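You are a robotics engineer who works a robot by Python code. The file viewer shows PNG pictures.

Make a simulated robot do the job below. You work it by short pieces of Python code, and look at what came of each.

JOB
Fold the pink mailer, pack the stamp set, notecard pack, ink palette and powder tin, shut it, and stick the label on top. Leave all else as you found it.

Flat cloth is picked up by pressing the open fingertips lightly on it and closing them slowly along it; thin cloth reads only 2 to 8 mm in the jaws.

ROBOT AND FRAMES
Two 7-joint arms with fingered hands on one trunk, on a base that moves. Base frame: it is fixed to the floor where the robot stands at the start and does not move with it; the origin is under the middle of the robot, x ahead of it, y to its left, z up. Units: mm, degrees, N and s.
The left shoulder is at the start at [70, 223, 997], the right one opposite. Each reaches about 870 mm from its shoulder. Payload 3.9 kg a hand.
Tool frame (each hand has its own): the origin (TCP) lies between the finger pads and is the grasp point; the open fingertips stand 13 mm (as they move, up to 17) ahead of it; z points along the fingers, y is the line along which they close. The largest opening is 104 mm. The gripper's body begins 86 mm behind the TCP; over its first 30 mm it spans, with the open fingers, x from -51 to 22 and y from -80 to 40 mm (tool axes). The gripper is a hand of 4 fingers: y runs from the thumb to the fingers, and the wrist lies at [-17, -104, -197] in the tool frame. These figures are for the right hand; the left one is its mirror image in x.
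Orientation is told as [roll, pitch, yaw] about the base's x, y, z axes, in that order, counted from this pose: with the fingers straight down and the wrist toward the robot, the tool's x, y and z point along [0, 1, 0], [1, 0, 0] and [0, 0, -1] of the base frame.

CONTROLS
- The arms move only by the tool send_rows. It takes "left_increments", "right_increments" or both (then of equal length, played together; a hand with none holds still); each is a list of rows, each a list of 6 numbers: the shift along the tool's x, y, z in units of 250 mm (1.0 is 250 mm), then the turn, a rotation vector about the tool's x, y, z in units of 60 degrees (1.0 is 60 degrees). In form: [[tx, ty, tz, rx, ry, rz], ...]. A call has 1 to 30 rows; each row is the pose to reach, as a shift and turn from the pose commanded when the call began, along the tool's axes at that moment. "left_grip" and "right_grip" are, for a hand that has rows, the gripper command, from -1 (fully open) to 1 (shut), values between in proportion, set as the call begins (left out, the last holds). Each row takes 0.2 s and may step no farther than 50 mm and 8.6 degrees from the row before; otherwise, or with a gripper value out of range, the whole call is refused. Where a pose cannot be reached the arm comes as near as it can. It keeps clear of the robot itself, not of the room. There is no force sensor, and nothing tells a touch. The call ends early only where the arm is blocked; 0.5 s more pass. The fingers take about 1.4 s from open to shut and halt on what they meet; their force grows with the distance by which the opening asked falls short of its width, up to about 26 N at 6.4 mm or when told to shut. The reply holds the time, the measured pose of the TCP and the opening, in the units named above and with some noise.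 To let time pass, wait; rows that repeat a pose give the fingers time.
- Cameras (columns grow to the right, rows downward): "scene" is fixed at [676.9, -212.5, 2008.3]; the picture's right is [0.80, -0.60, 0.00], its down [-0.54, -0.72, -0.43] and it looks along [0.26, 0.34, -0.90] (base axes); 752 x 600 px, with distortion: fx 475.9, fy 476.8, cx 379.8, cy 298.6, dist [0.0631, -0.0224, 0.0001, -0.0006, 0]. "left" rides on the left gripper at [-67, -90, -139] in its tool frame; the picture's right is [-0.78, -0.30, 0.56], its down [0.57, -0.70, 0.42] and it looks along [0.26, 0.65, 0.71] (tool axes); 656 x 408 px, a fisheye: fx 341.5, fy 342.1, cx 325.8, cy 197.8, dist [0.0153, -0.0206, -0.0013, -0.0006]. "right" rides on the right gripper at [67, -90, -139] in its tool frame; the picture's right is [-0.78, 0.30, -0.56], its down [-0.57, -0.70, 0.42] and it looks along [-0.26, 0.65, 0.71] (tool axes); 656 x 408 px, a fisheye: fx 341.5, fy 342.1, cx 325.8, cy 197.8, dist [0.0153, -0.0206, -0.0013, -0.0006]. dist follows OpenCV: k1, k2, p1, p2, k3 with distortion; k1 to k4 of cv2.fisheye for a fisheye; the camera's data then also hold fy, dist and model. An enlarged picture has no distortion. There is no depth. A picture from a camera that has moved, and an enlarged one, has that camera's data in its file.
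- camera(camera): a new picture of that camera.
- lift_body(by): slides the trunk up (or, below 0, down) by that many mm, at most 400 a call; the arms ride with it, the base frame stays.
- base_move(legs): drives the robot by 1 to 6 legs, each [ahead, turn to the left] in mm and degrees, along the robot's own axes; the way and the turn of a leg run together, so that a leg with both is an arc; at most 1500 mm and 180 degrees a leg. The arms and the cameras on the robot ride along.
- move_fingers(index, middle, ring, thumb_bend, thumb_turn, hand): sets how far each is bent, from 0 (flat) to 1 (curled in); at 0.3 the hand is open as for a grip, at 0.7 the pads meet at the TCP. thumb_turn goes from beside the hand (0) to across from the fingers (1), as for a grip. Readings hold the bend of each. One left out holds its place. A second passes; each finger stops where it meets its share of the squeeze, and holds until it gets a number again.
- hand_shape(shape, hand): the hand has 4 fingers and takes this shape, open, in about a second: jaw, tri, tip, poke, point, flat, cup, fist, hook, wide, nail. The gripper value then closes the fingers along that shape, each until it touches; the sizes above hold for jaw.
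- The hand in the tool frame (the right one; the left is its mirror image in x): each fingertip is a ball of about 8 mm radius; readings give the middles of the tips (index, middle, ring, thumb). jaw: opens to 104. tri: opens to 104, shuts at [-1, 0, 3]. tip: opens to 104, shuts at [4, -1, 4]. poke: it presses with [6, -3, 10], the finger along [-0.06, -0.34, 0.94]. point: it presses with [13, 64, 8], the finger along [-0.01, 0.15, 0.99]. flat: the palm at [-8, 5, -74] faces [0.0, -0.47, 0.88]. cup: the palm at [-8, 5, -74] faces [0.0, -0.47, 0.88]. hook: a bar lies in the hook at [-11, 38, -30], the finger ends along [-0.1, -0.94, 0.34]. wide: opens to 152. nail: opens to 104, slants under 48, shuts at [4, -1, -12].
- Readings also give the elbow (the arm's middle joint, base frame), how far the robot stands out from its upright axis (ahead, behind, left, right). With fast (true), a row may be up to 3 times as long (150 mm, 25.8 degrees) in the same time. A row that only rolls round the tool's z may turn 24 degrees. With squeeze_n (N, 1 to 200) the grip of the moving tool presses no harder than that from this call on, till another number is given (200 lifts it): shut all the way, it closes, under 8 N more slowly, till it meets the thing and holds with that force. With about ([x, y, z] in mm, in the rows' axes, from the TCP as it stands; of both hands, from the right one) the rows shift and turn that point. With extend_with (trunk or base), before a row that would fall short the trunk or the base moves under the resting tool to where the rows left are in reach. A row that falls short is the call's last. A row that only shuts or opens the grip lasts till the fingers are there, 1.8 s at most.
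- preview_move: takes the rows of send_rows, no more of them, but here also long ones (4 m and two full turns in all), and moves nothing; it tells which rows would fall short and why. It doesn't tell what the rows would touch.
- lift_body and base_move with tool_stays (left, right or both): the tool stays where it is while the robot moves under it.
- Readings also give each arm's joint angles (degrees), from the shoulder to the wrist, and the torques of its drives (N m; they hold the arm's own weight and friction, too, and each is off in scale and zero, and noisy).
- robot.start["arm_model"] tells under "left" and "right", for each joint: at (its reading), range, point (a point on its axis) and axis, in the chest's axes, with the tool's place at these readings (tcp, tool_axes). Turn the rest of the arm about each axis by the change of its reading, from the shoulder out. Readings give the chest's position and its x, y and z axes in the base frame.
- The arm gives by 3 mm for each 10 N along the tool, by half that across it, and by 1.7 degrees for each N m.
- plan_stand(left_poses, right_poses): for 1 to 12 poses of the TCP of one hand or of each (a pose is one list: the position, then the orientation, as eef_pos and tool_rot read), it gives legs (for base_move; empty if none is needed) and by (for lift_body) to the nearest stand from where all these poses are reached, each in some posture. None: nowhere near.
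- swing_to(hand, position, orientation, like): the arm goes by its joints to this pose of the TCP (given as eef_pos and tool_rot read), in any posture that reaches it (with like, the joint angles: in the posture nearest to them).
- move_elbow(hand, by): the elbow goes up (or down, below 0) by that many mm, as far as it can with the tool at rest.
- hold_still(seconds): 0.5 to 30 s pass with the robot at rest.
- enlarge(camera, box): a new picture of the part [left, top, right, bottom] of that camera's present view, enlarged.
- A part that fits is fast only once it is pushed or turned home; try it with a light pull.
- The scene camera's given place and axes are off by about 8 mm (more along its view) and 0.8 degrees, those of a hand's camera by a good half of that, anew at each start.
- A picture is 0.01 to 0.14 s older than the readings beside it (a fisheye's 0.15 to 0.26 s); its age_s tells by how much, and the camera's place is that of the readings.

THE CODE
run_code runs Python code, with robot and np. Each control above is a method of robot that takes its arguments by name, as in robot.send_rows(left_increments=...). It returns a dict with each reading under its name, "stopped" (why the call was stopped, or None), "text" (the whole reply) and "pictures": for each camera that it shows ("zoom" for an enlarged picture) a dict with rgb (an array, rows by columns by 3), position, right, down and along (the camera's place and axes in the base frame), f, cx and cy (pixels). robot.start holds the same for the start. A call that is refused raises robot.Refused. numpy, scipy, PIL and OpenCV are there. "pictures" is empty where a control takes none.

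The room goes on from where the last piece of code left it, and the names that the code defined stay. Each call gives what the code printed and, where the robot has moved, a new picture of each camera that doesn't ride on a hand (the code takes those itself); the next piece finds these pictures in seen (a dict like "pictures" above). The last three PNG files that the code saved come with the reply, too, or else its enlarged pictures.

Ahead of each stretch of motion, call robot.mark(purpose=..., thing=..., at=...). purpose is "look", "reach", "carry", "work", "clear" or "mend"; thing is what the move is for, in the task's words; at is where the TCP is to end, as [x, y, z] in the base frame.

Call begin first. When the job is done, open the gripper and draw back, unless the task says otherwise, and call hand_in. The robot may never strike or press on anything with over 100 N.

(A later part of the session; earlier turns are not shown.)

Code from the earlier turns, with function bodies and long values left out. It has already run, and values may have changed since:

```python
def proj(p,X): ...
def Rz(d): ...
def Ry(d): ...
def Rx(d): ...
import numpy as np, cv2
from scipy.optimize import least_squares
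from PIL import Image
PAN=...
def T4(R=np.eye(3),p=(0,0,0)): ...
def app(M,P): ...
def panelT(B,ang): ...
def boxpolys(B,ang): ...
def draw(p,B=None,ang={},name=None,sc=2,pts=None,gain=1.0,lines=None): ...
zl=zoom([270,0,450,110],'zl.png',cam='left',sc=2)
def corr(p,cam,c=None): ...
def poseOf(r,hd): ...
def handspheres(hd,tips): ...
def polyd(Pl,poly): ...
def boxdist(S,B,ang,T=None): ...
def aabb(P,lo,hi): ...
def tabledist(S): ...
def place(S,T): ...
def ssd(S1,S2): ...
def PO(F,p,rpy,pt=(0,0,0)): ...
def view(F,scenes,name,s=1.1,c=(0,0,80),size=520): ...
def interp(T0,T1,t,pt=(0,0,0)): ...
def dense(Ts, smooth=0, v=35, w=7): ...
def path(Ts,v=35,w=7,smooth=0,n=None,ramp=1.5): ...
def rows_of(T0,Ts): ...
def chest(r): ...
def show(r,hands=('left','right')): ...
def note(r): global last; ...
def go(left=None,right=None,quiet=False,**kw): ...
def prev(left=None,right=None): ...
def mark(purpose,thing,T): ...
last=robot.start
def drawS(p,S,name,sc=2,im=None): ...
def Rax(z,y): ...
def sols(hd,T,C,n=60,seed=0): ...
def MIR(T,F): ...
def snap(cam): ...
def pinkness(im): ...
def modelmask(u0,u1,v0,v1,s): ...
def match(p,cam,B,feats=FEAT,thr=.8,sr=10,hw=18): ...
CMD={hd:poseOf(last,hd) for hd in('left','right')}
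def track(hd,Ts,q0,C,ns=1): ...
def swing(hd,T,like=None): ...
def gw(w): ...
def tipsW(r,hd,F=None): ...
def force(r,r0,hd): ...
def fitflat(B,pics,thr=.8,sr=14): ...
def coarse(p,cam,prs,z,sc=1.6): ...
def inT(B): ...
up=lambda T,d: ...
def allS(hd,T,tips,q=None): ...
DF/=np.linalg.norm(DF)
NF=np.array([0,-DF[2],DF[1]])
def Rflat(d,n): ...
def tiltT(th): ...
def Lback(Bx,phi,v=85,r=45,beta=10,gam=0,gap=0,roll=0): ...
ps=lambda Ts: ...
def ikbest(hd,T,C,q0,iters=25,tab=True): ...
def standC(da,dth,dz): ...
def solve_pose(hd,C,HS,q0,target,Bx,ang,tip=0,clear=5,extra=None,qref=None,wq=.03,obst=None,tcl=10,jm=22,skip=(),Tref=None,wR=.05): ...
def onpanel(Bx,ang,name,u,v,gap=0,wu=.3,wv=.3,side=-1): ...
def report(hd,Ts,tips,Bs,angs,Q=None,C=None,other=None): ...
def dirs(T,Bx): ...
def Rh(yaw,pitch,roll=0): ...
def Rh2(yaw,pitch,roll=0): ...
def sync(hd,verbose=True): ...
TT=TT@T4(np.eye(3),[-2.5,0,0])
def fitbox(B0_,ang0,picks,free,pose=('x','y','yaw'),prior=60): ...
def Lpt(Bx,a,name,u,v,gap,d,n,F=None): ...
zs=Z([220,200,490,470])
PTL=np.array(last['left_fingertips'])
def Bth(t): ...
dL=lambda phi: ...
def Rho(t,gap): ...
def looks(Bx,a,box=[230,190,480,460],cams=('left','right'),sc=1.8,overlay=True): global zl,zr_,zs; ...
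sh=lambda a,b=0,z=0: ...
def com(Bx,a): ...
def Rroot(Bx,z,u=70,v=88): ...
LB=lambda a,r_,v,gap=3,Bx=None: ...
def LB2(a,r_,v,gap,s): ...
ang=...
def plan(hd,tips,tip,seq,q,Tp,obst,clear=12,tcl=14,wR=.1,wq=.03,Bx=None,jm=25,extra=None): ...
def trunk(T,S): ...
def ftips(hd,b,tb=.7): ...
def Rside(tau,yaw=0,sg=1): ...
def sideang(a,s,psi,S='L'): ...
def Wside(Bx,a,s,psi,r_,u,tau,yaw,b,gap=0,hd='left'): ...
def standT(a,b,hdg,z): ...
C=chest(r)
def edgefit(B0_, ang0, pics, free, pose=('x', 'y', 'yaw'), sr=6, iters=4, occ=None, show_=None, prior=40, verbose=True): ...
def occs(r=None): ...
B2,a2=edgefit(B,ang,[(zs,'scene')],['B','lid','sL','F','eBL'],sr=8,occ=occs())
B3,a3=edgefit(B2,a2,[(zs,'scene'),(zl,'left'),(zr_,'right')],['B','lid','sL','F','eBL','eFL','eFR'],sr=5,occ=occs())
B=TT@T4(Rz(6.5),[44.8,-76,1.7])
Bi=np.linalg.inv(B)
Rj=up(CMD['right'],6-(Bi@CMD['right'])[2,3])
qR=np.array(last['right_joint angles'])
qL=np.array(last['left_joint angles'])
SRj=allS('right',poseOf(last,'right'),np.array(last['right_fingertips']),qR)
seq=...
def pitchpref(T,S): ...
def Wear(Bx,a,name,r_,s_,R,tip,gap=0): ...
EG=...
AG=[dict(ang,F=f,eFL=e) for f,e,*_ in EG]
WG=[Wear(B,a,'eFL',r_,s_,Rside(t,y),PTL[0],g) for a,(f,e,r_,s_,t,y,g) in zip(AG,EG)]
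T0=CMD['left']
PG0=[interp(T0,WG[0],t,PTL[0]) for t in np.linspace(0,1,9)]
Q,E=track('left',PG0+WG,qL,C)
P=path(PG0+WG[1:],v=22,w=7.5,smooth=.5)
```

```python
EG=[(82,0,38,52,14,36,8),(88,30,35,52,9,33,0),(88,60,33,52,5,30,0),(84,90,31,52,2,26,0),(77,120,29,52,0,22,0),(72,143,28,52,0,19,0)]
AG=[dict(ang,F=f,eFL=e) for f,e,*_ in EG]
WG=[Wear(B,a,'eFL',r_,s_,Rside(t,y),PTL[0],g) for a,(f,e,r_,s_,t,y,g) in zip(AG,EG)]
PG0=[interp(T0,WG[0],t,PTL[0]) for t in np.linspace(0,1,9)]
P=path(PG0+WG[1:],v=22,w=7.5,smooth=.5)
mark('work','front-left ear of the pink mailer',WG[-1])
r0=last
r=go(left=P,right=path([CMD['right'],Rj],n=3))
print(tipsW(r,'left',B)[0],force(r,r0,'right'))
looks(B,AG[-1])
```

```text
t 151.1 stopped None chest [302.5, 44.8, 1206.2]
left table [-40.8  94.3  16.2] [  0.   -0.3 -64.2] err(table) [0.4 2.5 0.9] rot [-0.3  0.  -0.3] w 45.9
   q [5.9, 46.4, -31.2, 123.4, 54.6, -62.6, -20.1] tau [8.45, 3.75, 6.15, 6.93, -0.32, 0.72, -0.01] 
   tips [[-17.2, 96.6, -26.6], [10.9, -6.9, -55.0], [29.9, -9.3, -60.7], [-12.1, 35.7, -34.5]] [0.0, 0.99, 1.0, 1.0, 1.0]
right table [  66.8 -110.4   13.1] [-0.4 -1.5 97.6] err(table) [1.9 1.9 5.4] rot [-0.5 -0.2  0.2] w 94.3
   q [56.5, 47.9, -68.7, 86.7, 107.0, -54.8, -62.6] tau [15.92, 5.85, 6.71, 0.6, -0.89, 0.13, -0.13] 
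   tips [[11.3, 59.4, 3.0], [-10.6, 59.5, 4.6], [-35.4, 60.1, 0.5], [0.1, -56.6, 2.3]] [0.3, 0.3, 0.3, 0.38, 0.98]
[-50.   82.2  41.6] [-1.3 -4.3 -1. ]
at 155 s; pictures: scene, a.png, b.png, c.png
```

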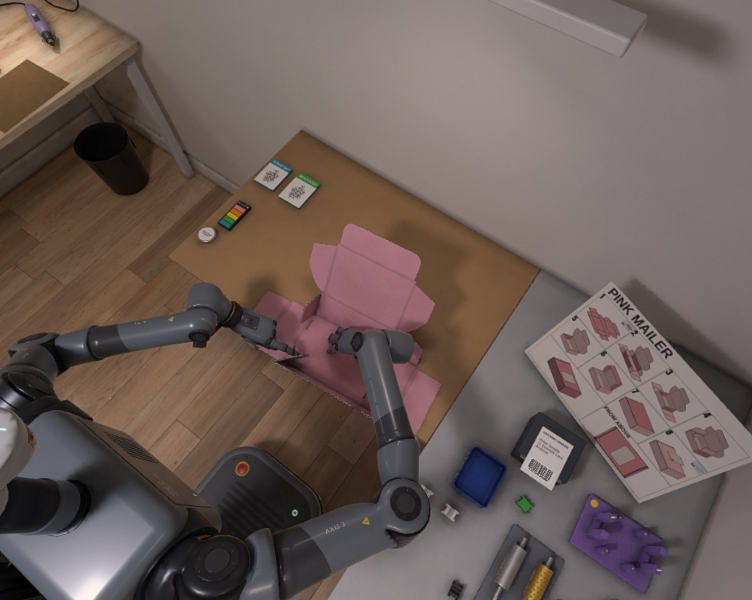

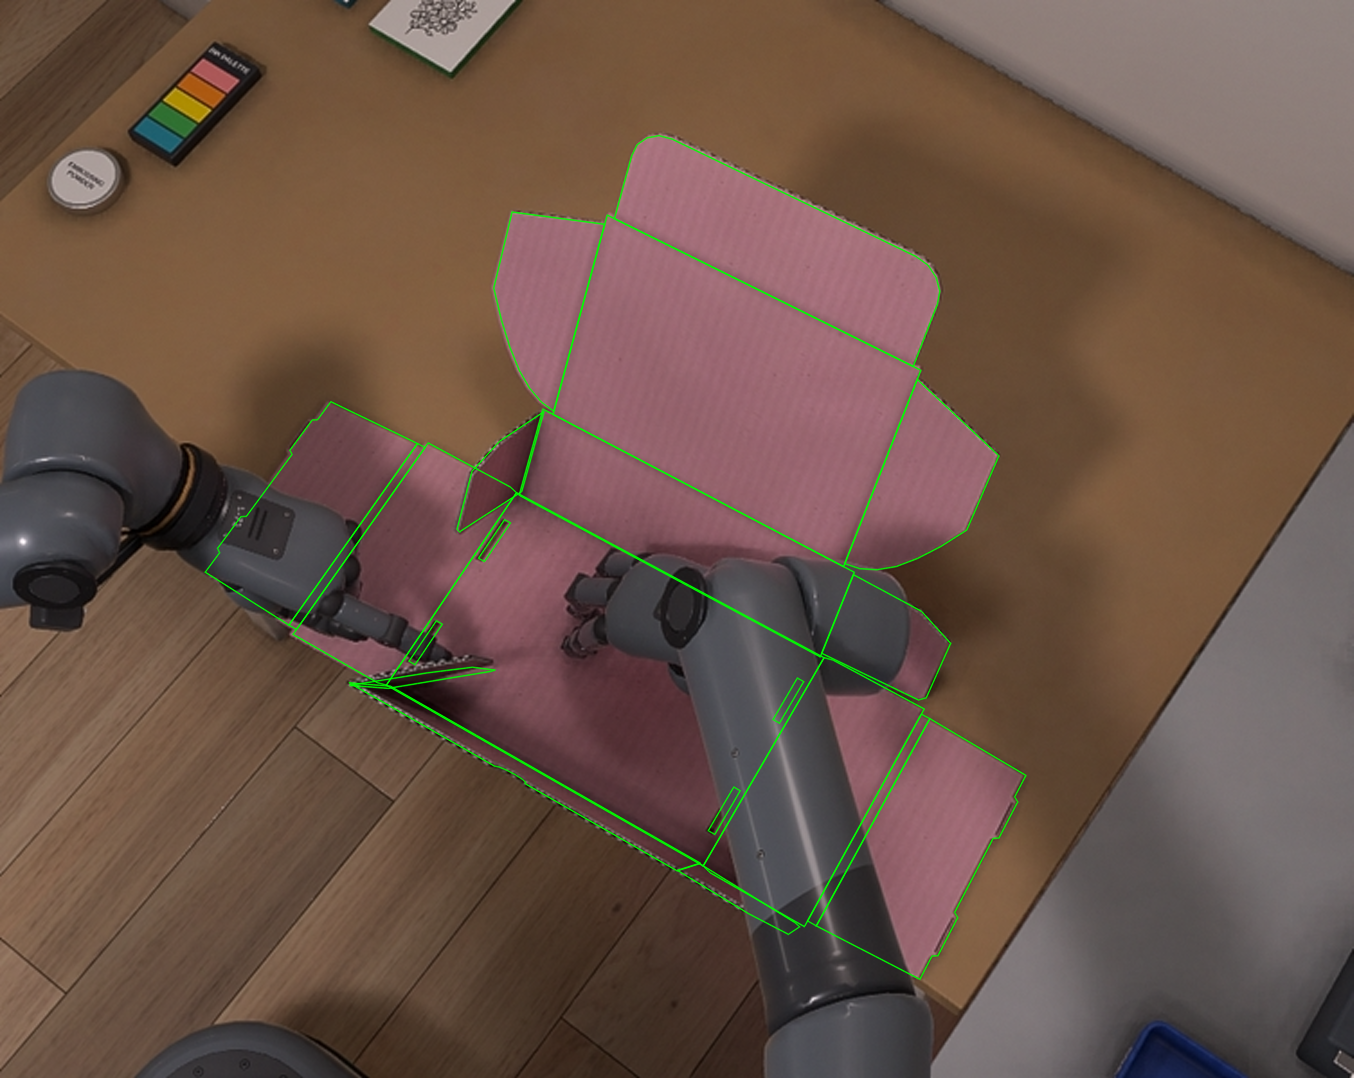

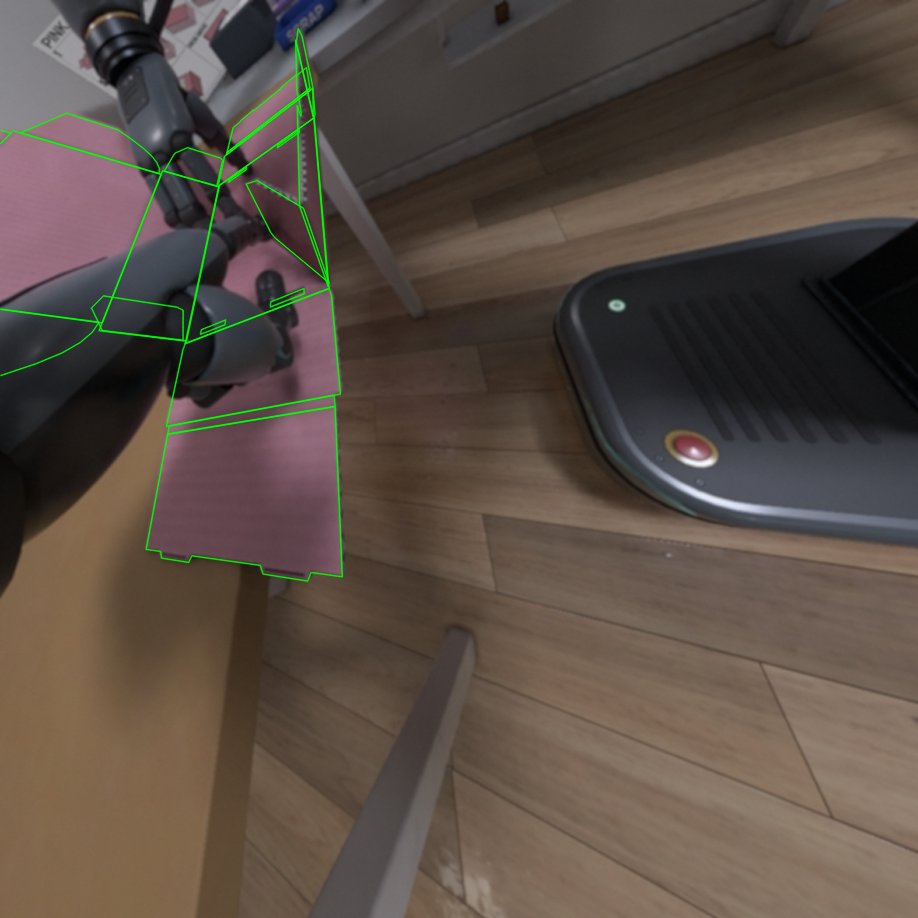

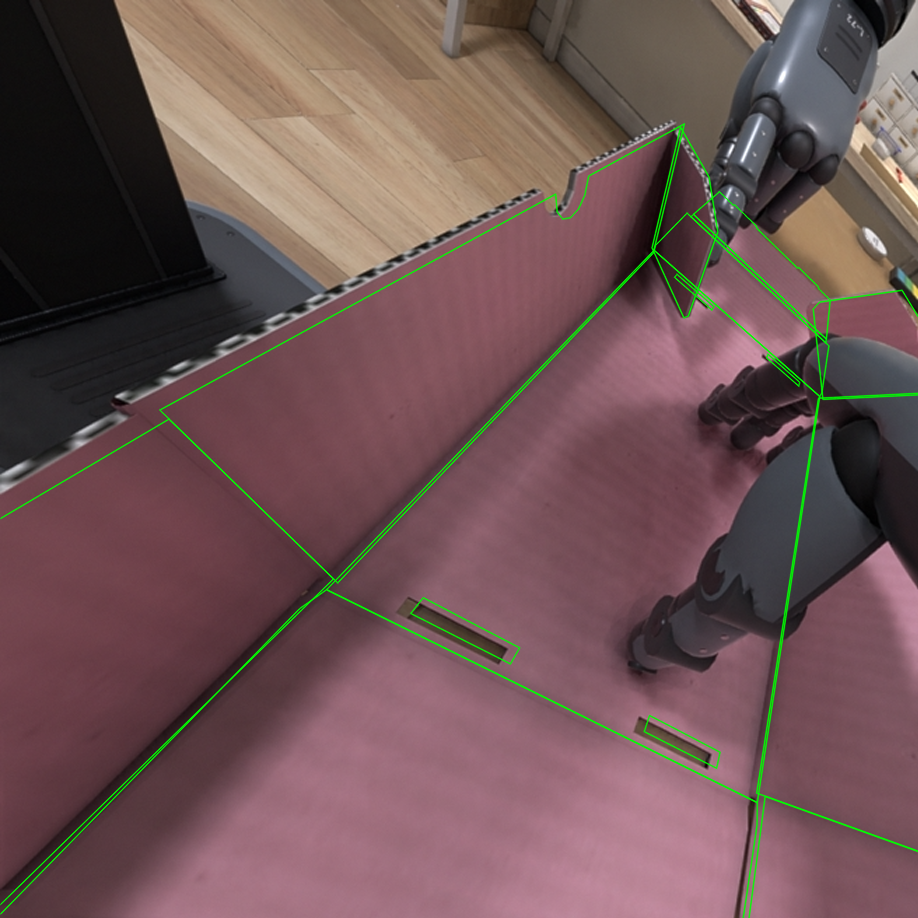

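```python
from scipy.optimize import minimize
import PIL.ImageDraw as ID
def chain2(q):
    a=np.cumsum(q);D=np.stack([np.cos(a),np.sin(a)],1);P=np.vstack([[120,-1.5],np.array([120,-1.5])+np.cumsum(D*np.array([73.5,6.2,74])[:,None],0)]);return P,D
def sim2(frames,rho=1,mu=.8,muc=.4,My=70.,ya=60,kc=1.5):
    # frames: list of sphere arrays (v,w,r)
    k=My/np.radians(ya)*np.array([1,rho,rho]);q=np.zeros(3);qp=np.zeros(3);Y=np.radians(ya);out=[];Ls=np.array([73.5,6.2,74])
    def con(q,S):
        P,D=chain2(q);d=S[:,None,:2]-P[None,:3];t=(d*D).sum(2);tc=np.clip(t,0,Ls);dist=np.linalg.norm(d-tc[...,None]*D,axis=2)-S[:,2:3]-1.5
        return P,D,t,dist
    Nn=None;Nb=0
    for S in frames:
        P,D,t0,dist=con(q,S if Nn is None else Sp);tb0=P[3,0]
        if Nn is None: Nn=np.zeros_like(dist)
        def E(x):
            e=np.abs(x-qp);en=(k*np.where(e<Y,.5*e*e,Y*e-.5*Y*Y)).sum()
            P,D,t,dist=con(x,S);en+=.052*(P[0,1]+P[1,1])/2+.05*(P[2,1]+P[3,1])/2
            en+=.5*kc*(np.minimum(dist,0)**2).sum()+(mu*Nn*np.sqrt((t-t0)**2+.04)).sum()
            en+=.5*3000*max(0,x[0]-np.radians(92))**2+.5*5000*max(0,x[1]-np.radians(112))**2
            if P[3,0]<119: en+=.5*20*min(0,P[3,1]-(0 if P[3,0]<113 else -3))**2+muc*Nb*np.sqrt((P[3,0]-tb0)**2+.04)
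            if x.sum()>4: en+=.5*20*max(0,P[3,0]-114.5)**2
            return en
        for it in range(2):
            q=minimize(E,q,method='Nelder-Mead',options=dict(xatol=2e-4,fatol=1e-3,initial_simplex=q+np.vstack([np.zeros(3),np.eye(3)*.02]))).x
            P,D,t,dist=con(q,S);Nn=.5*Nn+.5*kc*np.maximum(-dist,0);Nb=.5*Nb+.5*20*max(0,-P[3,1])*(P[3,0]<113)
        qp=np.clip(qp,q-Y,q+Y);Sp=S
        out.append((np.degrees(q),kc*np.maximum(-dist,0),t))
    return out
def hand2(T,b,tb=.7):
    S=place(handspheres('left',ftips('left',b,tb)),T);idx=[1,3]+list(range(11,18))+list(range(25,32))+list(range(37,42));return S[idx][:,1:]
def Wtip(v,w,tau,b=.22,u=0,yaw=0,tip=1,hd='left',Bx=np.eye(4),tb=.7):
    sg=1 if hd=='left' else -1
    return PO(Bx,[u,sg*v,w],Rside(tau,yaw,sg),ftips(hd,b,tb)[tip])
def frames_of(keys,step=3):
    F=[];K=[]
    for i,((T0_,b0),(T1,b1)) in enumerate(zip(keys[:-1],keys[1:])):
        n=int(np.ceil(np.abs(hand2(T0_,b0)-hand2(T1,b1))[:2].max()/step))+1
        for j in range(1,n+1): F.append(hand2(interp(T0_,T1,j/n),b0+(b1-b0)*j/n))
        K.append(len(F)-1)
    return F,K
def plot2(rowsF,name,s=1.0):
    n=len(rowsF[0][1]);W=int(270*s);H=int(240*s);cols=min(n,6);rws=int(np.ceil(n/cols));im=Image.new('RGB',(W*cols,H*rws),'white');d=ID.Draw(im)
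    for j in range(n):
        ox,oy=(j%cols)*W,(j//cols)*H;f=lambda p:(ox+(300-p[0])*s,oy+(190-p[1])*s)
        d.line([f((30,0)),f((120,0))],fill='black');d.line([f((117.5,3)),f((117.5,70))],fill='gray');d.rectangle([ox,oy,ox+W,oy+H],outline='gray')
        for (F,K,o),col in zip(rowsF,['red','green','blue','orange']):
            P,_=chain2(np.radians(o[K[j]][0]));d.line([f(p) for p in P],fill=col,width=2)
        for v,w,r in rowsF[0][0][rowsF[0][1][j]]:
            x,y=f((v,w))
            if ox<x<ox+W and oy<y<oy+H: d.ellipse([x-r*s,y-r*s,x+r*s,y+r*s],outline='black')
    im.save(name)
b0=.22
keys=[(Wtip(*x),b0) for x in [(256,-18,55),(240,35,52),(205,65,50),(165,88,48),(122,98,46),(92,104,44),(73,92,38)]]
keys+=[(Wtip(131,38,24,tip=3),b0),(Wtip(131,34,18,tip=3),.4),(Wtip(131,28,10,tip=3),.55),(Wtip(131,26,5,tip=3),.8)]
F_,K_=frames_of(keys);RF=[]
for rho,mu in((1,.8),(.5,.8),(2,.8),(1,.2)):
    o=sim2(F_,rho,mu);RF.append((F_,K_,o));print(rho,mu)
    for j in K_: print('  ',o[j][0].round(),'tipN',o[j][1][0].sum().round(1),'r',o[j][2][0,2].round(),'thN',o[j][1][1].sum().round(1),'other',o[j][1][2:].sum().round(1))
plot2(RF,'a.png')
```

```text
1 0.8
   [16.  9.  9.] tipN 0.0 r 44.0 thN 0.0 other 0.2
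   [36. 14. 11.] tipN 0.7 r 27.0 thN 0.0 other 0.0
   [61. 17. 13.] tipN 0.8 r 19.0 thN 0.0 other 0.0
   [88. 16. 13.] tipN 0.6 r 18.0 thN 0.0 other 0.0
   [92. 28. 24.] tipN 0.6 r 33.0 thN 0.0 other 0.0
   [93. 42. 36.] tipN 0.8 r 41.0 thN 0.0 other 0.0
   [93. 52. 46.] tipN 0.8 r 55.0 thN 0.0 other 0.0
   [83. 56. 78.] tipN 1.5 r 52.0 thN 4.1 other 0.0
   [ 83.  57. 105.] tipN 1.4 r 50.0 thN 3.2 other 0.8
   [ 83.  65. 115.] tipN 8.2 r 49.0 thN 3.3 other 4.0
0.5 0.8
   [12. 14. 13.] tipN 0.0 r 45.0 thN 0.0 other 0.1
   [19. 35. 32.] tipN 0.5 r 38.0 thN 0.0 other 0.0
   [38. 45. 39.] tipN 0.5 r 39.0 thN 0.0 other 0.0
   [41. 55. 51.] tipN 0.4 r 69.0 thN 0.3 other 0.0
   [65. 47. 46.] tipN 0.4 r 65.0 thN 1.5 other 0.0
   [77. 48. 47.] tipN 0.5 r 61.0 thN 2.0 other 0.0
   [87. 54. 49.] tipN 0.4 r 63.0 thN 0.8 other 0.0
   [84. 56. 79.] tipN 0.8 r 51.0 thN 3.3 other 0.0
   [ 83.  58. 104.] tipN 0.7 r 50.0 thN 2.9 other 0.4
   [ 82.  69. 112.] tipN 8.1 r 49.0 thN 3.4 other 4.4
2 0.8
   [20.  6.  5.] tipN 0.0 r 43.0 thN 0.0 other 0.2
   [40.  6.  5.] tipN 0.5 r 27.0 thN 0.0 other 0.1
   [65.  8.  6.] tipN 0.7 r 19.0 thN 0.0 other 0.0
   [91.  8.  7.] tipN 0.6 r 18.0 thN 0.0 other 0.0
   [94. 26. 22.] tipN 1.3 r 32.0 thN 0.0 other 0.0
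   [95. 40. 34.] tipN 1.7 r 39.0 thN 0.0 other 0.0
   [95. 51. 45.] tipN 1.7 r 53.0 thN 0.0 other 0.0
   [83. 69. 64.] tipN 3.0 r 52.0 thN 4.8 other 0.4
   [82. 67. 94.] tipN 3.0 r 50.0 thN 3.9 other 1.7
   [ 83.  71. 109.] tipN 8.3 r 48.0 thN 3.2 other 3.9
1 0.2
   [16. 10.  9.] tipN 0.0 r 44.0 thN 0.0 other 0.2
   [36. 13. 10.] tipN 0.5 r 27.0 thN 0.0 other 0.0
   [61. 17. 13.] tipN 0.8 r 19.0 thN 0.0 other 0.0
   [87. 17. 13.] tipN 0.7 r 18.0 thN 0.0 other 0.0
   [92. 28. 24.] tipN 0.8 r 34.0 thN 0.0 other 0.0
   [92. 42. 37.] tipN 0.9 r 42.0 thN 0.0 other 0.0
   [88. 53. 49.] tipN 0.9 r 62.0 thN 0.1 other 0.0
   [85. 76. 57.] tipN 1.4 r 48.0 thN 2.2 other 0.0
   [ 83. 104.  56.] tipN 1.5 r 45.0 thN 2.9 other 0.4
   [ 82. 107.  73.] tipN 7.8 r 45.0 thN 3.4 other 4.4
at 155 s; pictures: a.png
```

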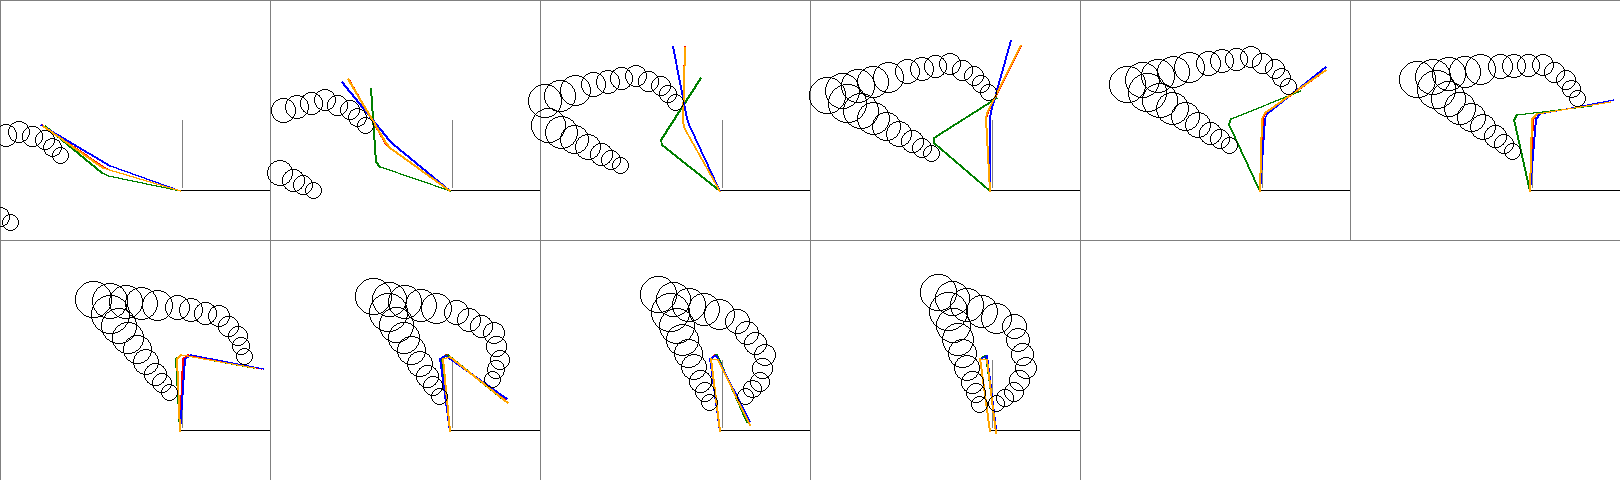

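```python
ang.update(F=80,eFL=80)
KS=[((258,-22,60),-53,6),((238,30,54),-50,6),((200,60,50),-42,5),((162,82,48),-30,3),((122,95,46),-15,0),((92,103,44),-5,0),((74,92,38),-5,0)]
WS=[Wtip(*x,u=u,yaw=y,Bx=B) for x,u,y in KS]
WS2=[Wtip(128,38,24,tip=3,u=-16,Bx=B),Wtip(128,34,18,tip=3,u=-16,Bx=B),Wtip(128,28,10,tip=3,u=-16,Bx=B),Wtip(128,26,5,tip=3,u=-16,Bx=B)]
AS=[sideang(ang,0,0),sideang(ang,16,18),sideang(ang,36,25),sideang(ang,61,30),sideang(dict(ang,eFL=88,eBL=88),88,30),sideang(dict(ang,eFL=90,eBL=90,B=62),90,55),sideang(dict(ang,eFL=90,eBL=90,B=75),90,85)]
AS2=[sideang(dict(ang,eFL=90,eBL=90,B=88,F=88),90,p) for p in (105,135,160,180)]
SRj=allS('right',poseOf(last,'right'),np.array(last['right_fingertips']),np.array(last['right_joint angles']))
for a in AS[-2:]+AS2: print('holder vs inner',boxdist(SRj,B,a)['iL'].min().round(1), 'lid',min(boxdist(SRj,B,a)[n].min() for n in('lid','B','fR','T')).round(1))
qL=np.array(last['left_joint angles'])
WO=[WG[4],WG[3],Wtip(165,62,12,b=0,tip=0,u=-48,yaw=18,Bx=B)]
Q,E=track('left',path([CMD['left']]+WO,n=8),qL,C);report('left',WO[-1:],PTL,B,ang,Q[-1:],C,SRj)
for b in (.85,.7,.55,.4): report('left',WO[-1:],ftips('left',[.2,b,b]),B,ang)
WA=[WO[-1],Wtip(235,62,30,u=-62,yaw=14,Bx=B),Wtip(292,25,52,u=-60,yaw=10,Bx=B),Wtip(290,-18,60,u=-56,yaw=7,Bx=B),WS[0]]
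PA=path(WA,v=35,w=7,smooth=.7);print(len(PA))
Q2,E=track('left',PA+WS+WS2,Q[-1],C);print(E.max())
report('left',PA,ftips('left',.22),B,ang,Q2,C)
report('left',WS,ftips('left',.22),B,AS,Q2[len(PA):],C,SRj)
for T,a,b,q in zip(WS2,AS2,(.22,.4,.55,.66),Q2[-4:]): report('left',[T],ftips('left',b),B,a,[q],C,SRj)
```

```text
holder vs inner 57.1 lid 20.7
holder vs inner 20.8 lid 20.1
holder vs inner 5.9 lid -4.0
holder vs inner 21.8 lid -4.0
holder vs inner 52.5 lid -4.0
holder vs inner 73.1 lid -4.0
0 eFL:31#0 iL:41#14 F:54#0 | table 49#21 jm 23 [ -6.  54. -15. 121.  81. -53. -45.] other 139
0 iL:6#3 sL:29#0 rL:30#0 | table 18#2  
0 iL:6#3 sL:29#0 rL:30#0 | table 18#2  
0 iL:6#3 rL:28#17 sL:29#0 | table 18#2  
0 iL:6#3 rL:20#1 sL:23#1 | table 22#1  
10
0.011705692469678921
0 iL:6#3 sL:29#1 rL:29#1 | table 31#1 jm 23 [ -8.  54. -13. 121.  85. -53. -49.] 
1 iL:11#3 rL:40#1 sL:41#1 | table 44#2 jm 25 [-13.  53.  -7. 119.  97. -54. -60.] 
2 iL:23#3 rL:54#0 sL:56#0 | table 55#2 jm 29 [-16.  51.  -1. 115. 107. -58. -72.] 
3 iL:31#3 rL:63#1 sL:66#0 | table 57#2 jm 35 [-16.  48.   2. 109. 115. -64. -81.] 
4 iL:39#1 rL:66#0 sL:71#0 | table 48#2 jm 43 [-14.  44.   3.  99. 121. -71. -90.] 
5 iL:29#1 rL:75#0 sL:80#0 | table 39#2 jm 36 [-10.  40.   3.  87. 125. -79. -98.] 
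6 iL:19#1 rL:83#1 sL:89#1 | table 27#2 jm 27 [  -4.   37.    3.   73.  128.  -88. -105.] 
7 iL:8#1 rL:81#1 sL:87#1 | table 14#2 jm 17 [   6.   33.    2.   53.  128.  -98. -113.] 
8 iL:4#16 rL:63#1 sL:69#1 | table 8#2 jm 13 [  15.   30.    0.   38.  125. -102. -120.] 
9 iL:-1#16 rL:53#1 sL:59#1 | table 6#2 jm 14 [  14.   29.   -0.   40.  125. -101. -119.] 
0 iL:-1#16 rL:53#1 sL:59#1 | table 6#2 jm 14 [  14.   29.   -1.   40.  125. -101. -120.] other 229
1 iL:4#16 rL:34#1 sL:40#1 | table 25#43 jm 29 [   1.   35.   -1.   73.  128.  -86. -104.] other 204
2 iL:-1#1 rL:12#1 sL:18#1 | table 31#64 jm 37 [ -1.  37.  -4.  86. 125. -78. -96.] other 168
3 iL:-4#1 rL:5#1 sL:11#1 | table 23#3 jm 41 [  2.  37.  -7.  91. 123. -74. -90.] other 130
4 iL:-0#1 rL:7#0 eFL:12#0 | table 27#3 jm 43 [  8.  37. -11.  91. 119. -72. -85.] other 92
5 iL:-3#1 rL:19#10 sL:22#3 | table 37#3 jm 47 [ 11.  36. -14.  93. 116. -68. -81.] other 69
6 iL:2#0 sL:10#3 eFL:12#3 | table 33#3 jm 47 [ 13.  38. -19.  97. 110. -64. -76.] other 48
0 sL:-1#3 eFL:2#3 iL:4#0 | table 32#3 jm 40 [ 18.  43. -28. 104.  97. -59. -60.] other 20
0 sL:-1#3 iL:2#0 eFL:2#3 | table 28#3 jm 38 [ 21.  44. -32. 106.  90. -59. -53.] other 31
0 iL:-2#0 sL:-1#3 eFL:2#3 | table 22#3 jm 37 [ 25.  45. -37. 107.  83. -60. -45.] other 36
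0 iL:-1#2 sL:-1#3 eFL:2#3 | table 20#3 jm 37 [ 27.  45. -40. 107.  78. -62. -40.] other 39
at 155 s; pictures: none, as the robot has not moved
```

```python
WO=[WG[4],WG[3],Wtip(170,74,12,b=0,tip=0,u=-50,yaw=18,Bx=B)]
WS[0]=Wtip(259,-25,56,u=-53,yaw=7,Bx=B)
WA=[WO[-1],Wtip(240,64,30,u=-62,yaw=14,Bx=B),Wtip(292,25,50,u=-60,yaw=10,Bx=B),Wtip(290,-20,56,u=-56,yaw=8,Bx=B),WS[0]]
PO_=path([CMD['left']]+WO,v=25,w=7,smooth=.5);PA=path(WA,v=30,w=7,smooth=.7)
t=prev(left=PO_+PA)
if 'every row is in reach' in t:
    mark('reach','left side wall of the pink mailer',WS[0])
    go(left=PO_,quiet=True)
    note(robot.move_fingers(index=.22,middle=.22,ring=.22,thumb_bend=.7,thumb_turn=1,hand='left'))
    r=go(left=PA)
    print(tipsW(r,'left',B))
    looks(B,ang)
```

```text
every row is in reach
t 164.6 stopped None chest [302.9, 44.8, 1206.7]
left table [-56.9 214.2 -84.8] [  0.4 -56.3 -77.2] err(table) [ 0.8  0.3 -0.3] rot [-0.3 -0.1  0.4] w 64.6
   q [9.2, 28.6, 2.7, 49.4, 121.5, -97.4, -115.4] tau [9.28, 8.18, 3.11, 6.19, 0.88, -0.52, 0.1] 
   tips [[-12.8, 69.8, -2.7], [10.6, 71.9, 0.3], [34.7, 62.0, -2.2], [0.1, -8.0, 3.3]] [0.23, 0.23, 0.29, 0.74, 1.0]
[[-76.9 262.1 -27. ]
 [-53.3 261.2 -26.8]
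 [-30.2 271.6 -33.6]
 [-68.3 301.6 -95. ]]
at 169 s; pictures: scene, a.png, b.png, c.png
```

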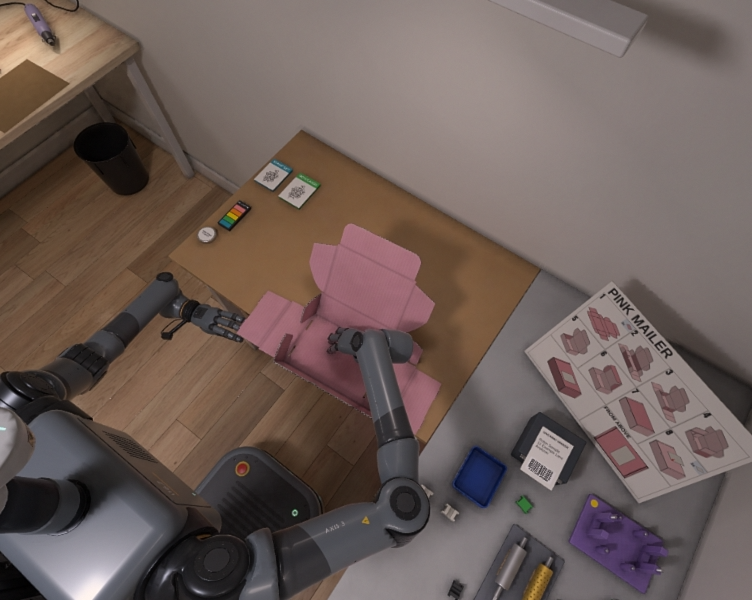

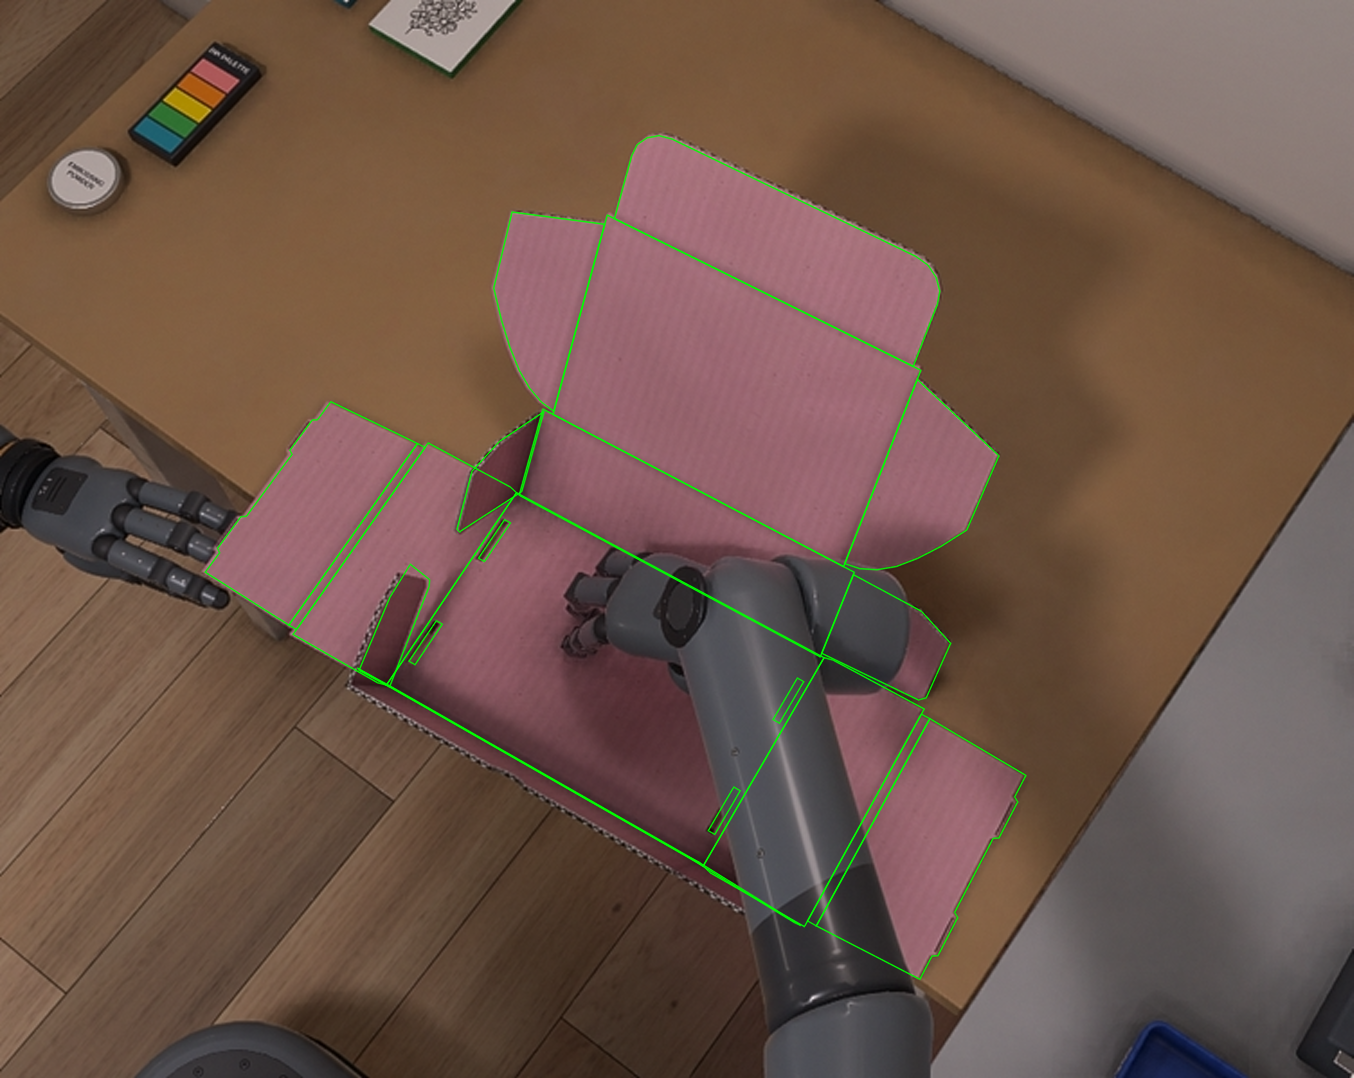

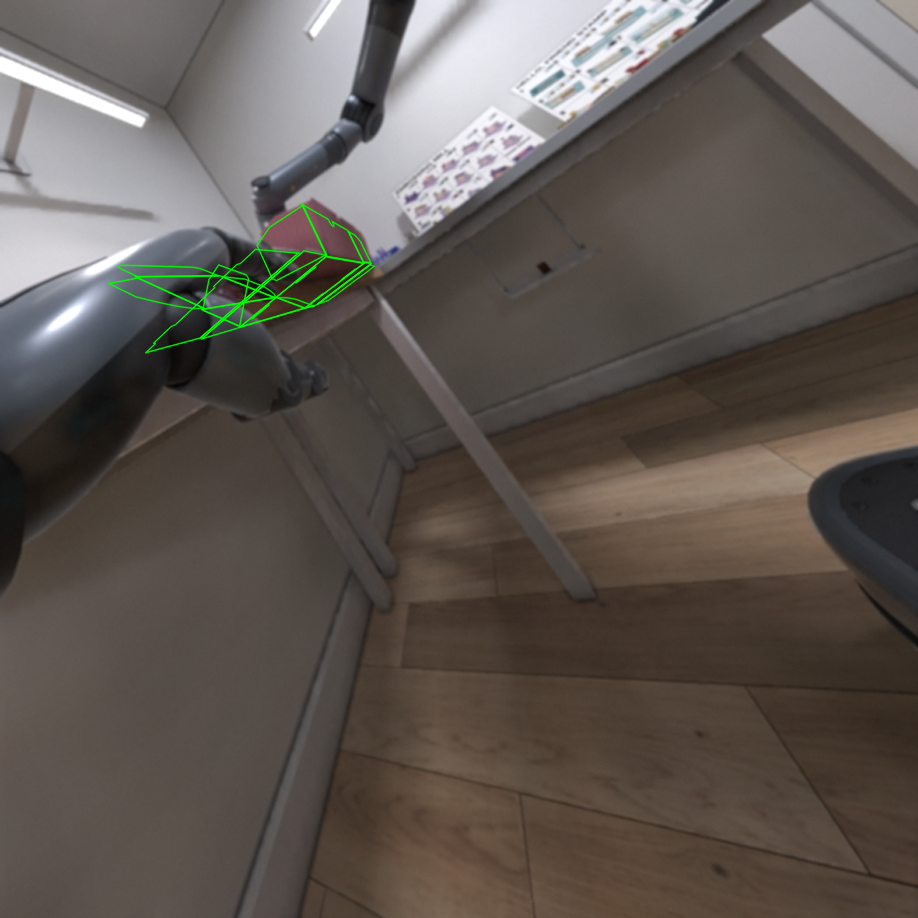

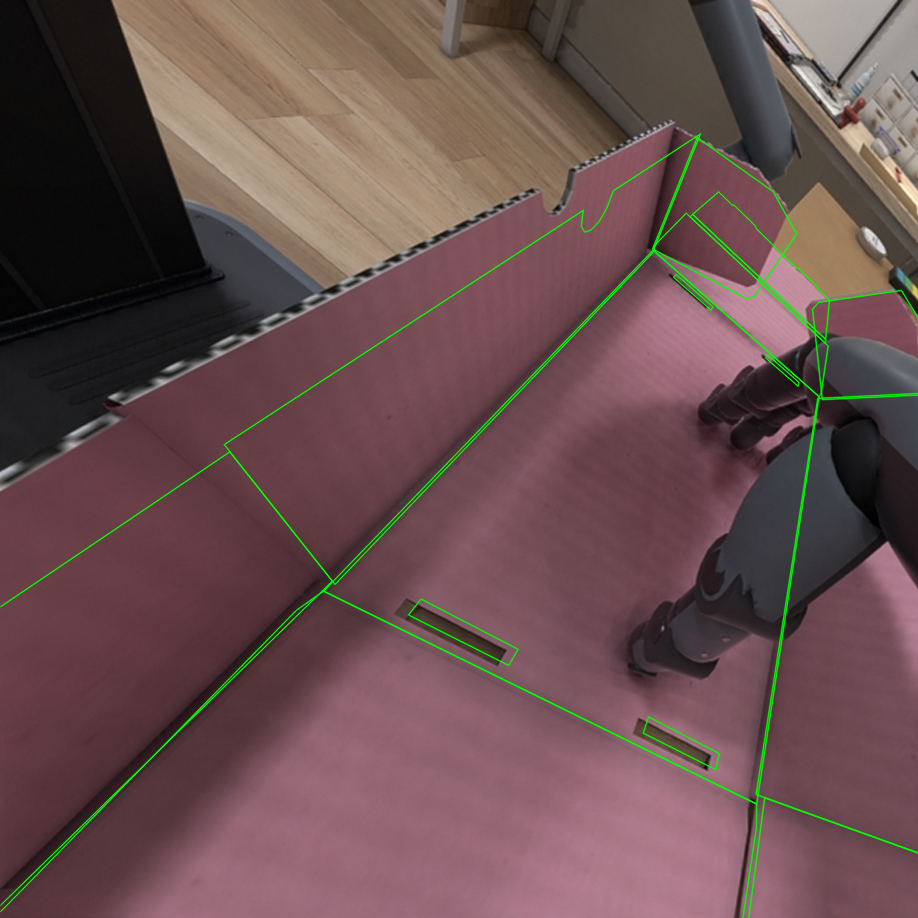

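```python
ang.update(F=70,eFL=78)
WS[1]=Wtip(236,26,54,u=-48,yaw=6,Bx=B);WS[2]=Wtip(198,58,50,u=-38,yaw=4,Bx=B)
P=path([CMD['left'],Wtip(250,-2,56,u=-52,yaw=7,Bx=B),WS[1],WS[2]],v=20,w=5,smooth=.6)
mark('work','left side wall of the pink mailer',WS[2])
r=go(left=P);print(tipsW(r,'left',B))
looks(B,sideang(ang,36,25))
```

```text
t 171.5 stopped None chest [302.8, 45.1, 1206.4]
left table [-36.3 163.5   4. ] [  0.1 -50.5 -79.6] err(table) [-1.3  1.4  0.7] rot [-0.5  0.1  0. ] w 64.5
   q [-0.2, 33.1, -0.9, 84.6, 121.5, -81.6, -94.8] tau [9.15, 6.55, 5.23, 7.64, 1.25, -0.14, 0.09] 
   tips [[-12.8, 69.8, -2.7], [10.8, 70.3, 3.3], [35.9, 70.1, -4.8], [0.1, -8.0, 3.3]] [0.23, 0.23, 0.22, 0.72, 1.0]
[[-63.3 204.1  57.9]
 [-39.5 200.8  54.5]
 [-14.9 208.9  59.5]
 [-53.6 249.7  -6. ]]
at 176 s; pictures: scene, a.png, b.png, c.png
```

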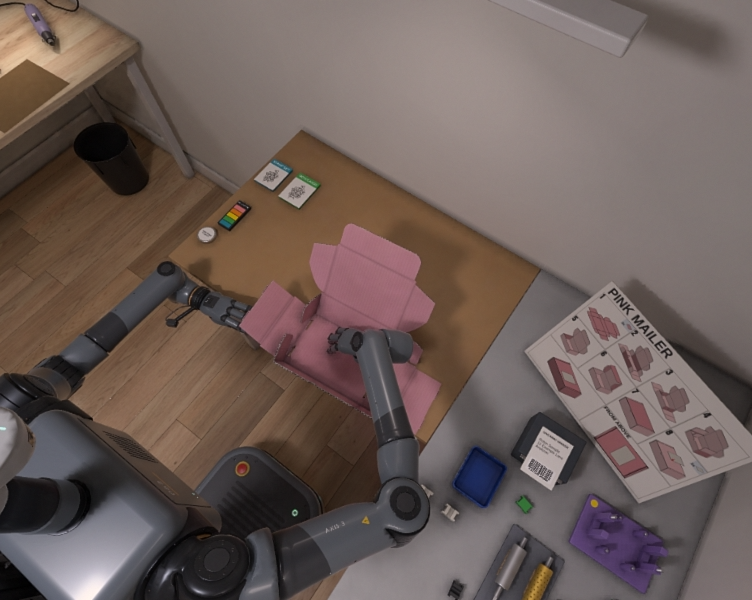

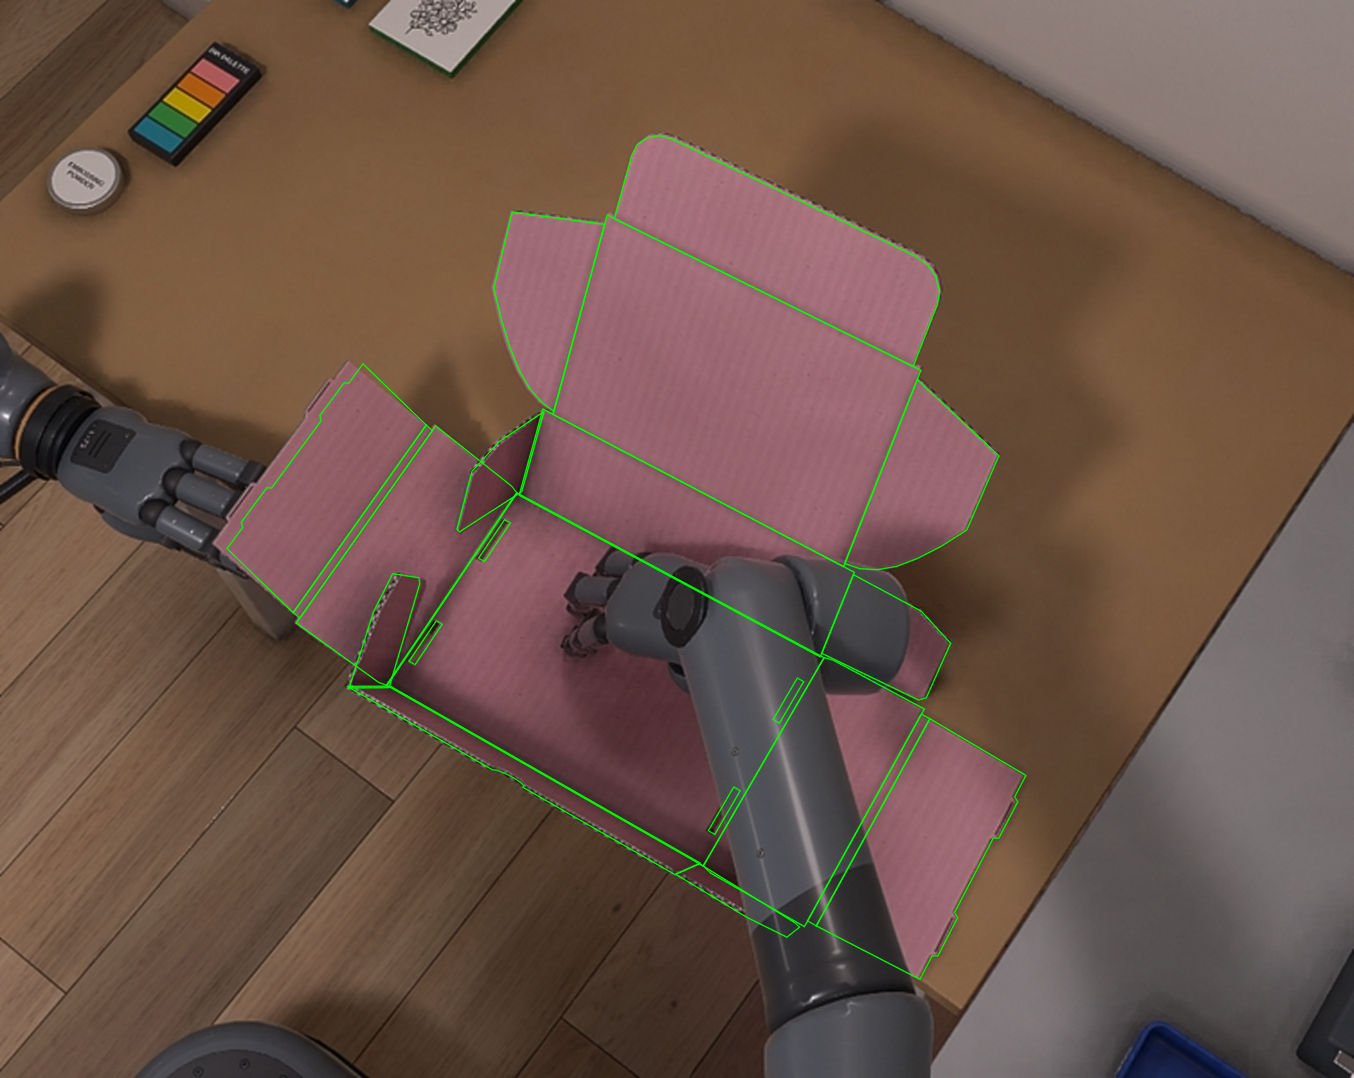

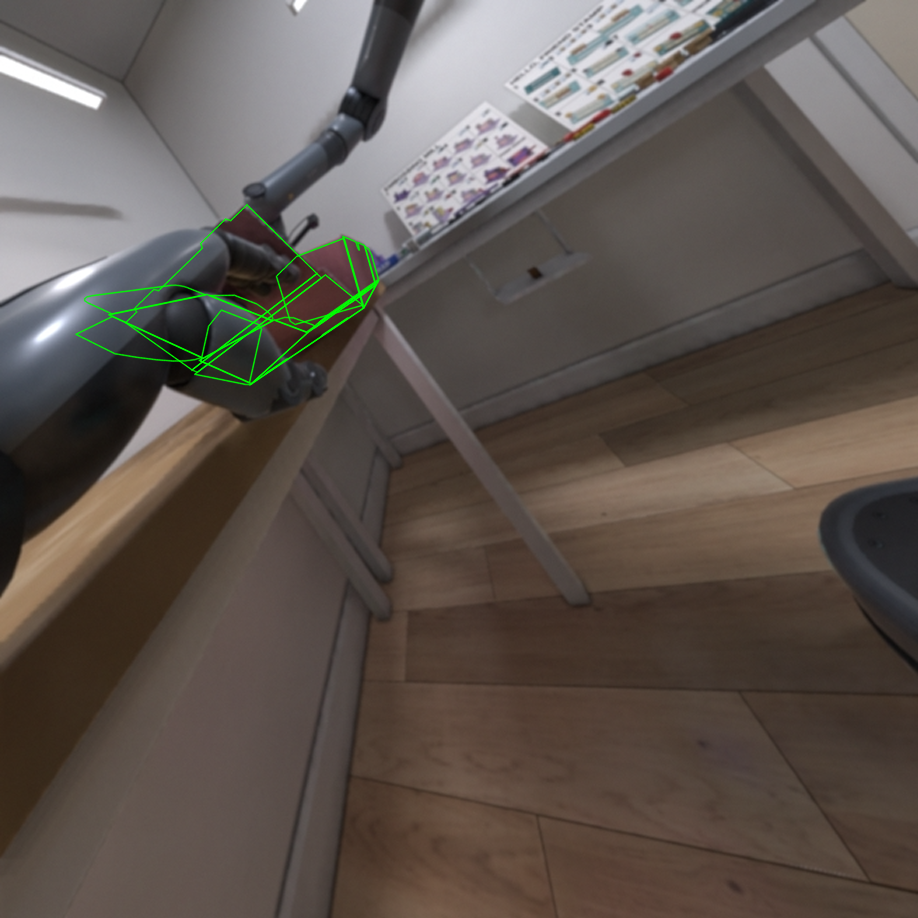

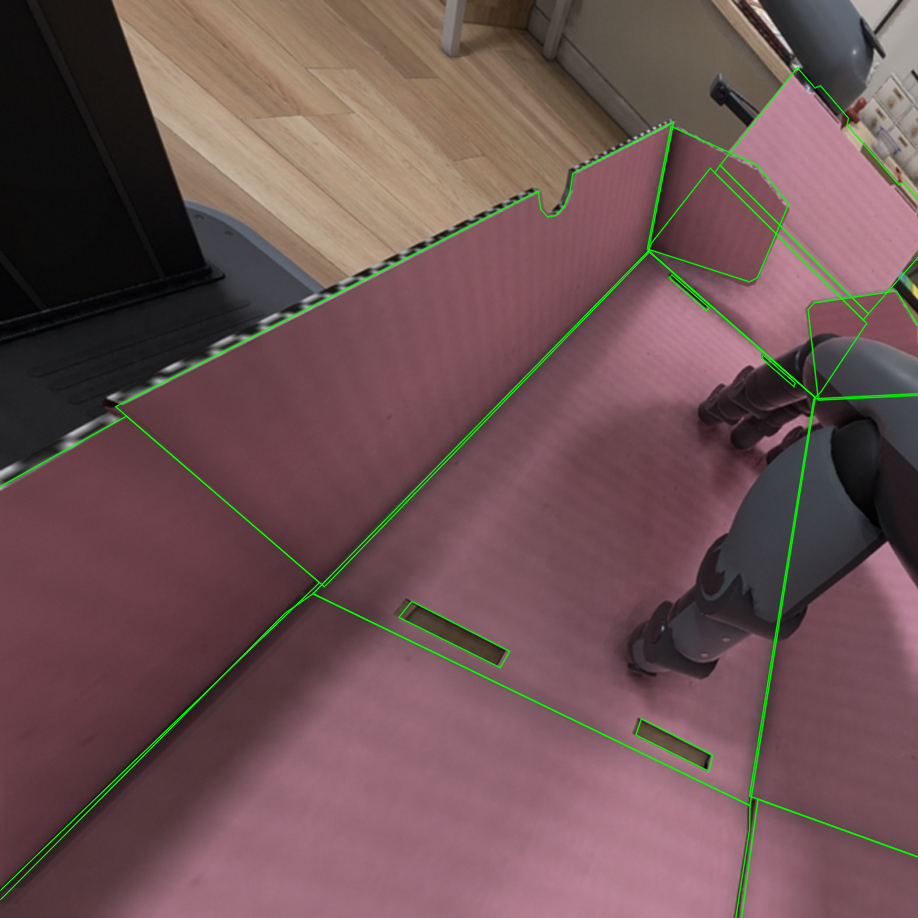

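```python
_,a2=edgefit(B,sideang(ang,41,10),[(zs,'scene'),(zr_,'right')],['sL','iL'],pose=(),sr=6,occ=occs())
WS[3]=Wtip(164,86,48,u=-27,yaw=2,Bx=B);WS[4]=Wtip(124,104,46,u=-14,Bx=B);WS[5]=Wtip(100,108,44,u=-6,Bx=B)
P=path([CMD['left'],WS[3],WS[4],WS[5]],v=18,w=5,smooth=.6)
r=go(left=P);print(tipsW(r,'left',B))
looks(B,sideang(dict(ang,eFL=90,eBL=90),92,42))
```

```text
[167, 74] med 1.05 {'sL': (39.1, 2.2), 'iL': (5.1, 4.9)}
t 179.7 stopped None chest [302.8, 45.1, 1206.6]
left table [10.8 76.3 59.9] [  0.1 -44.5 -83.4] err(table) [0.3 1.1 1.2] rot [-0.5  0.1 -0. ] w 64.8
   q [9.0, 33.4, -10.1, 94.6, 113.3, -71.2, -79.8] tau [10.9, 4.32, 4.47, 8.03, 0.81, 0.22, 0.11] 
   tips [[-14.0, 70.4, -3.1], [10.5, 77.7, 0.6], [35.9, 70.1, -4.8], [0.1, -8.0, 3.3]] [0.22, 0.19, 0.22, 0.72, 1.0]
[[-30.5 107.1 109.7]
 [ -6.   99.4 112.2]
 [ 19.4 108.6 110.8]
 [-16.4 158.6  50.2]]
at 184 s; pictures: scene, a.png, b.png, c.png
```

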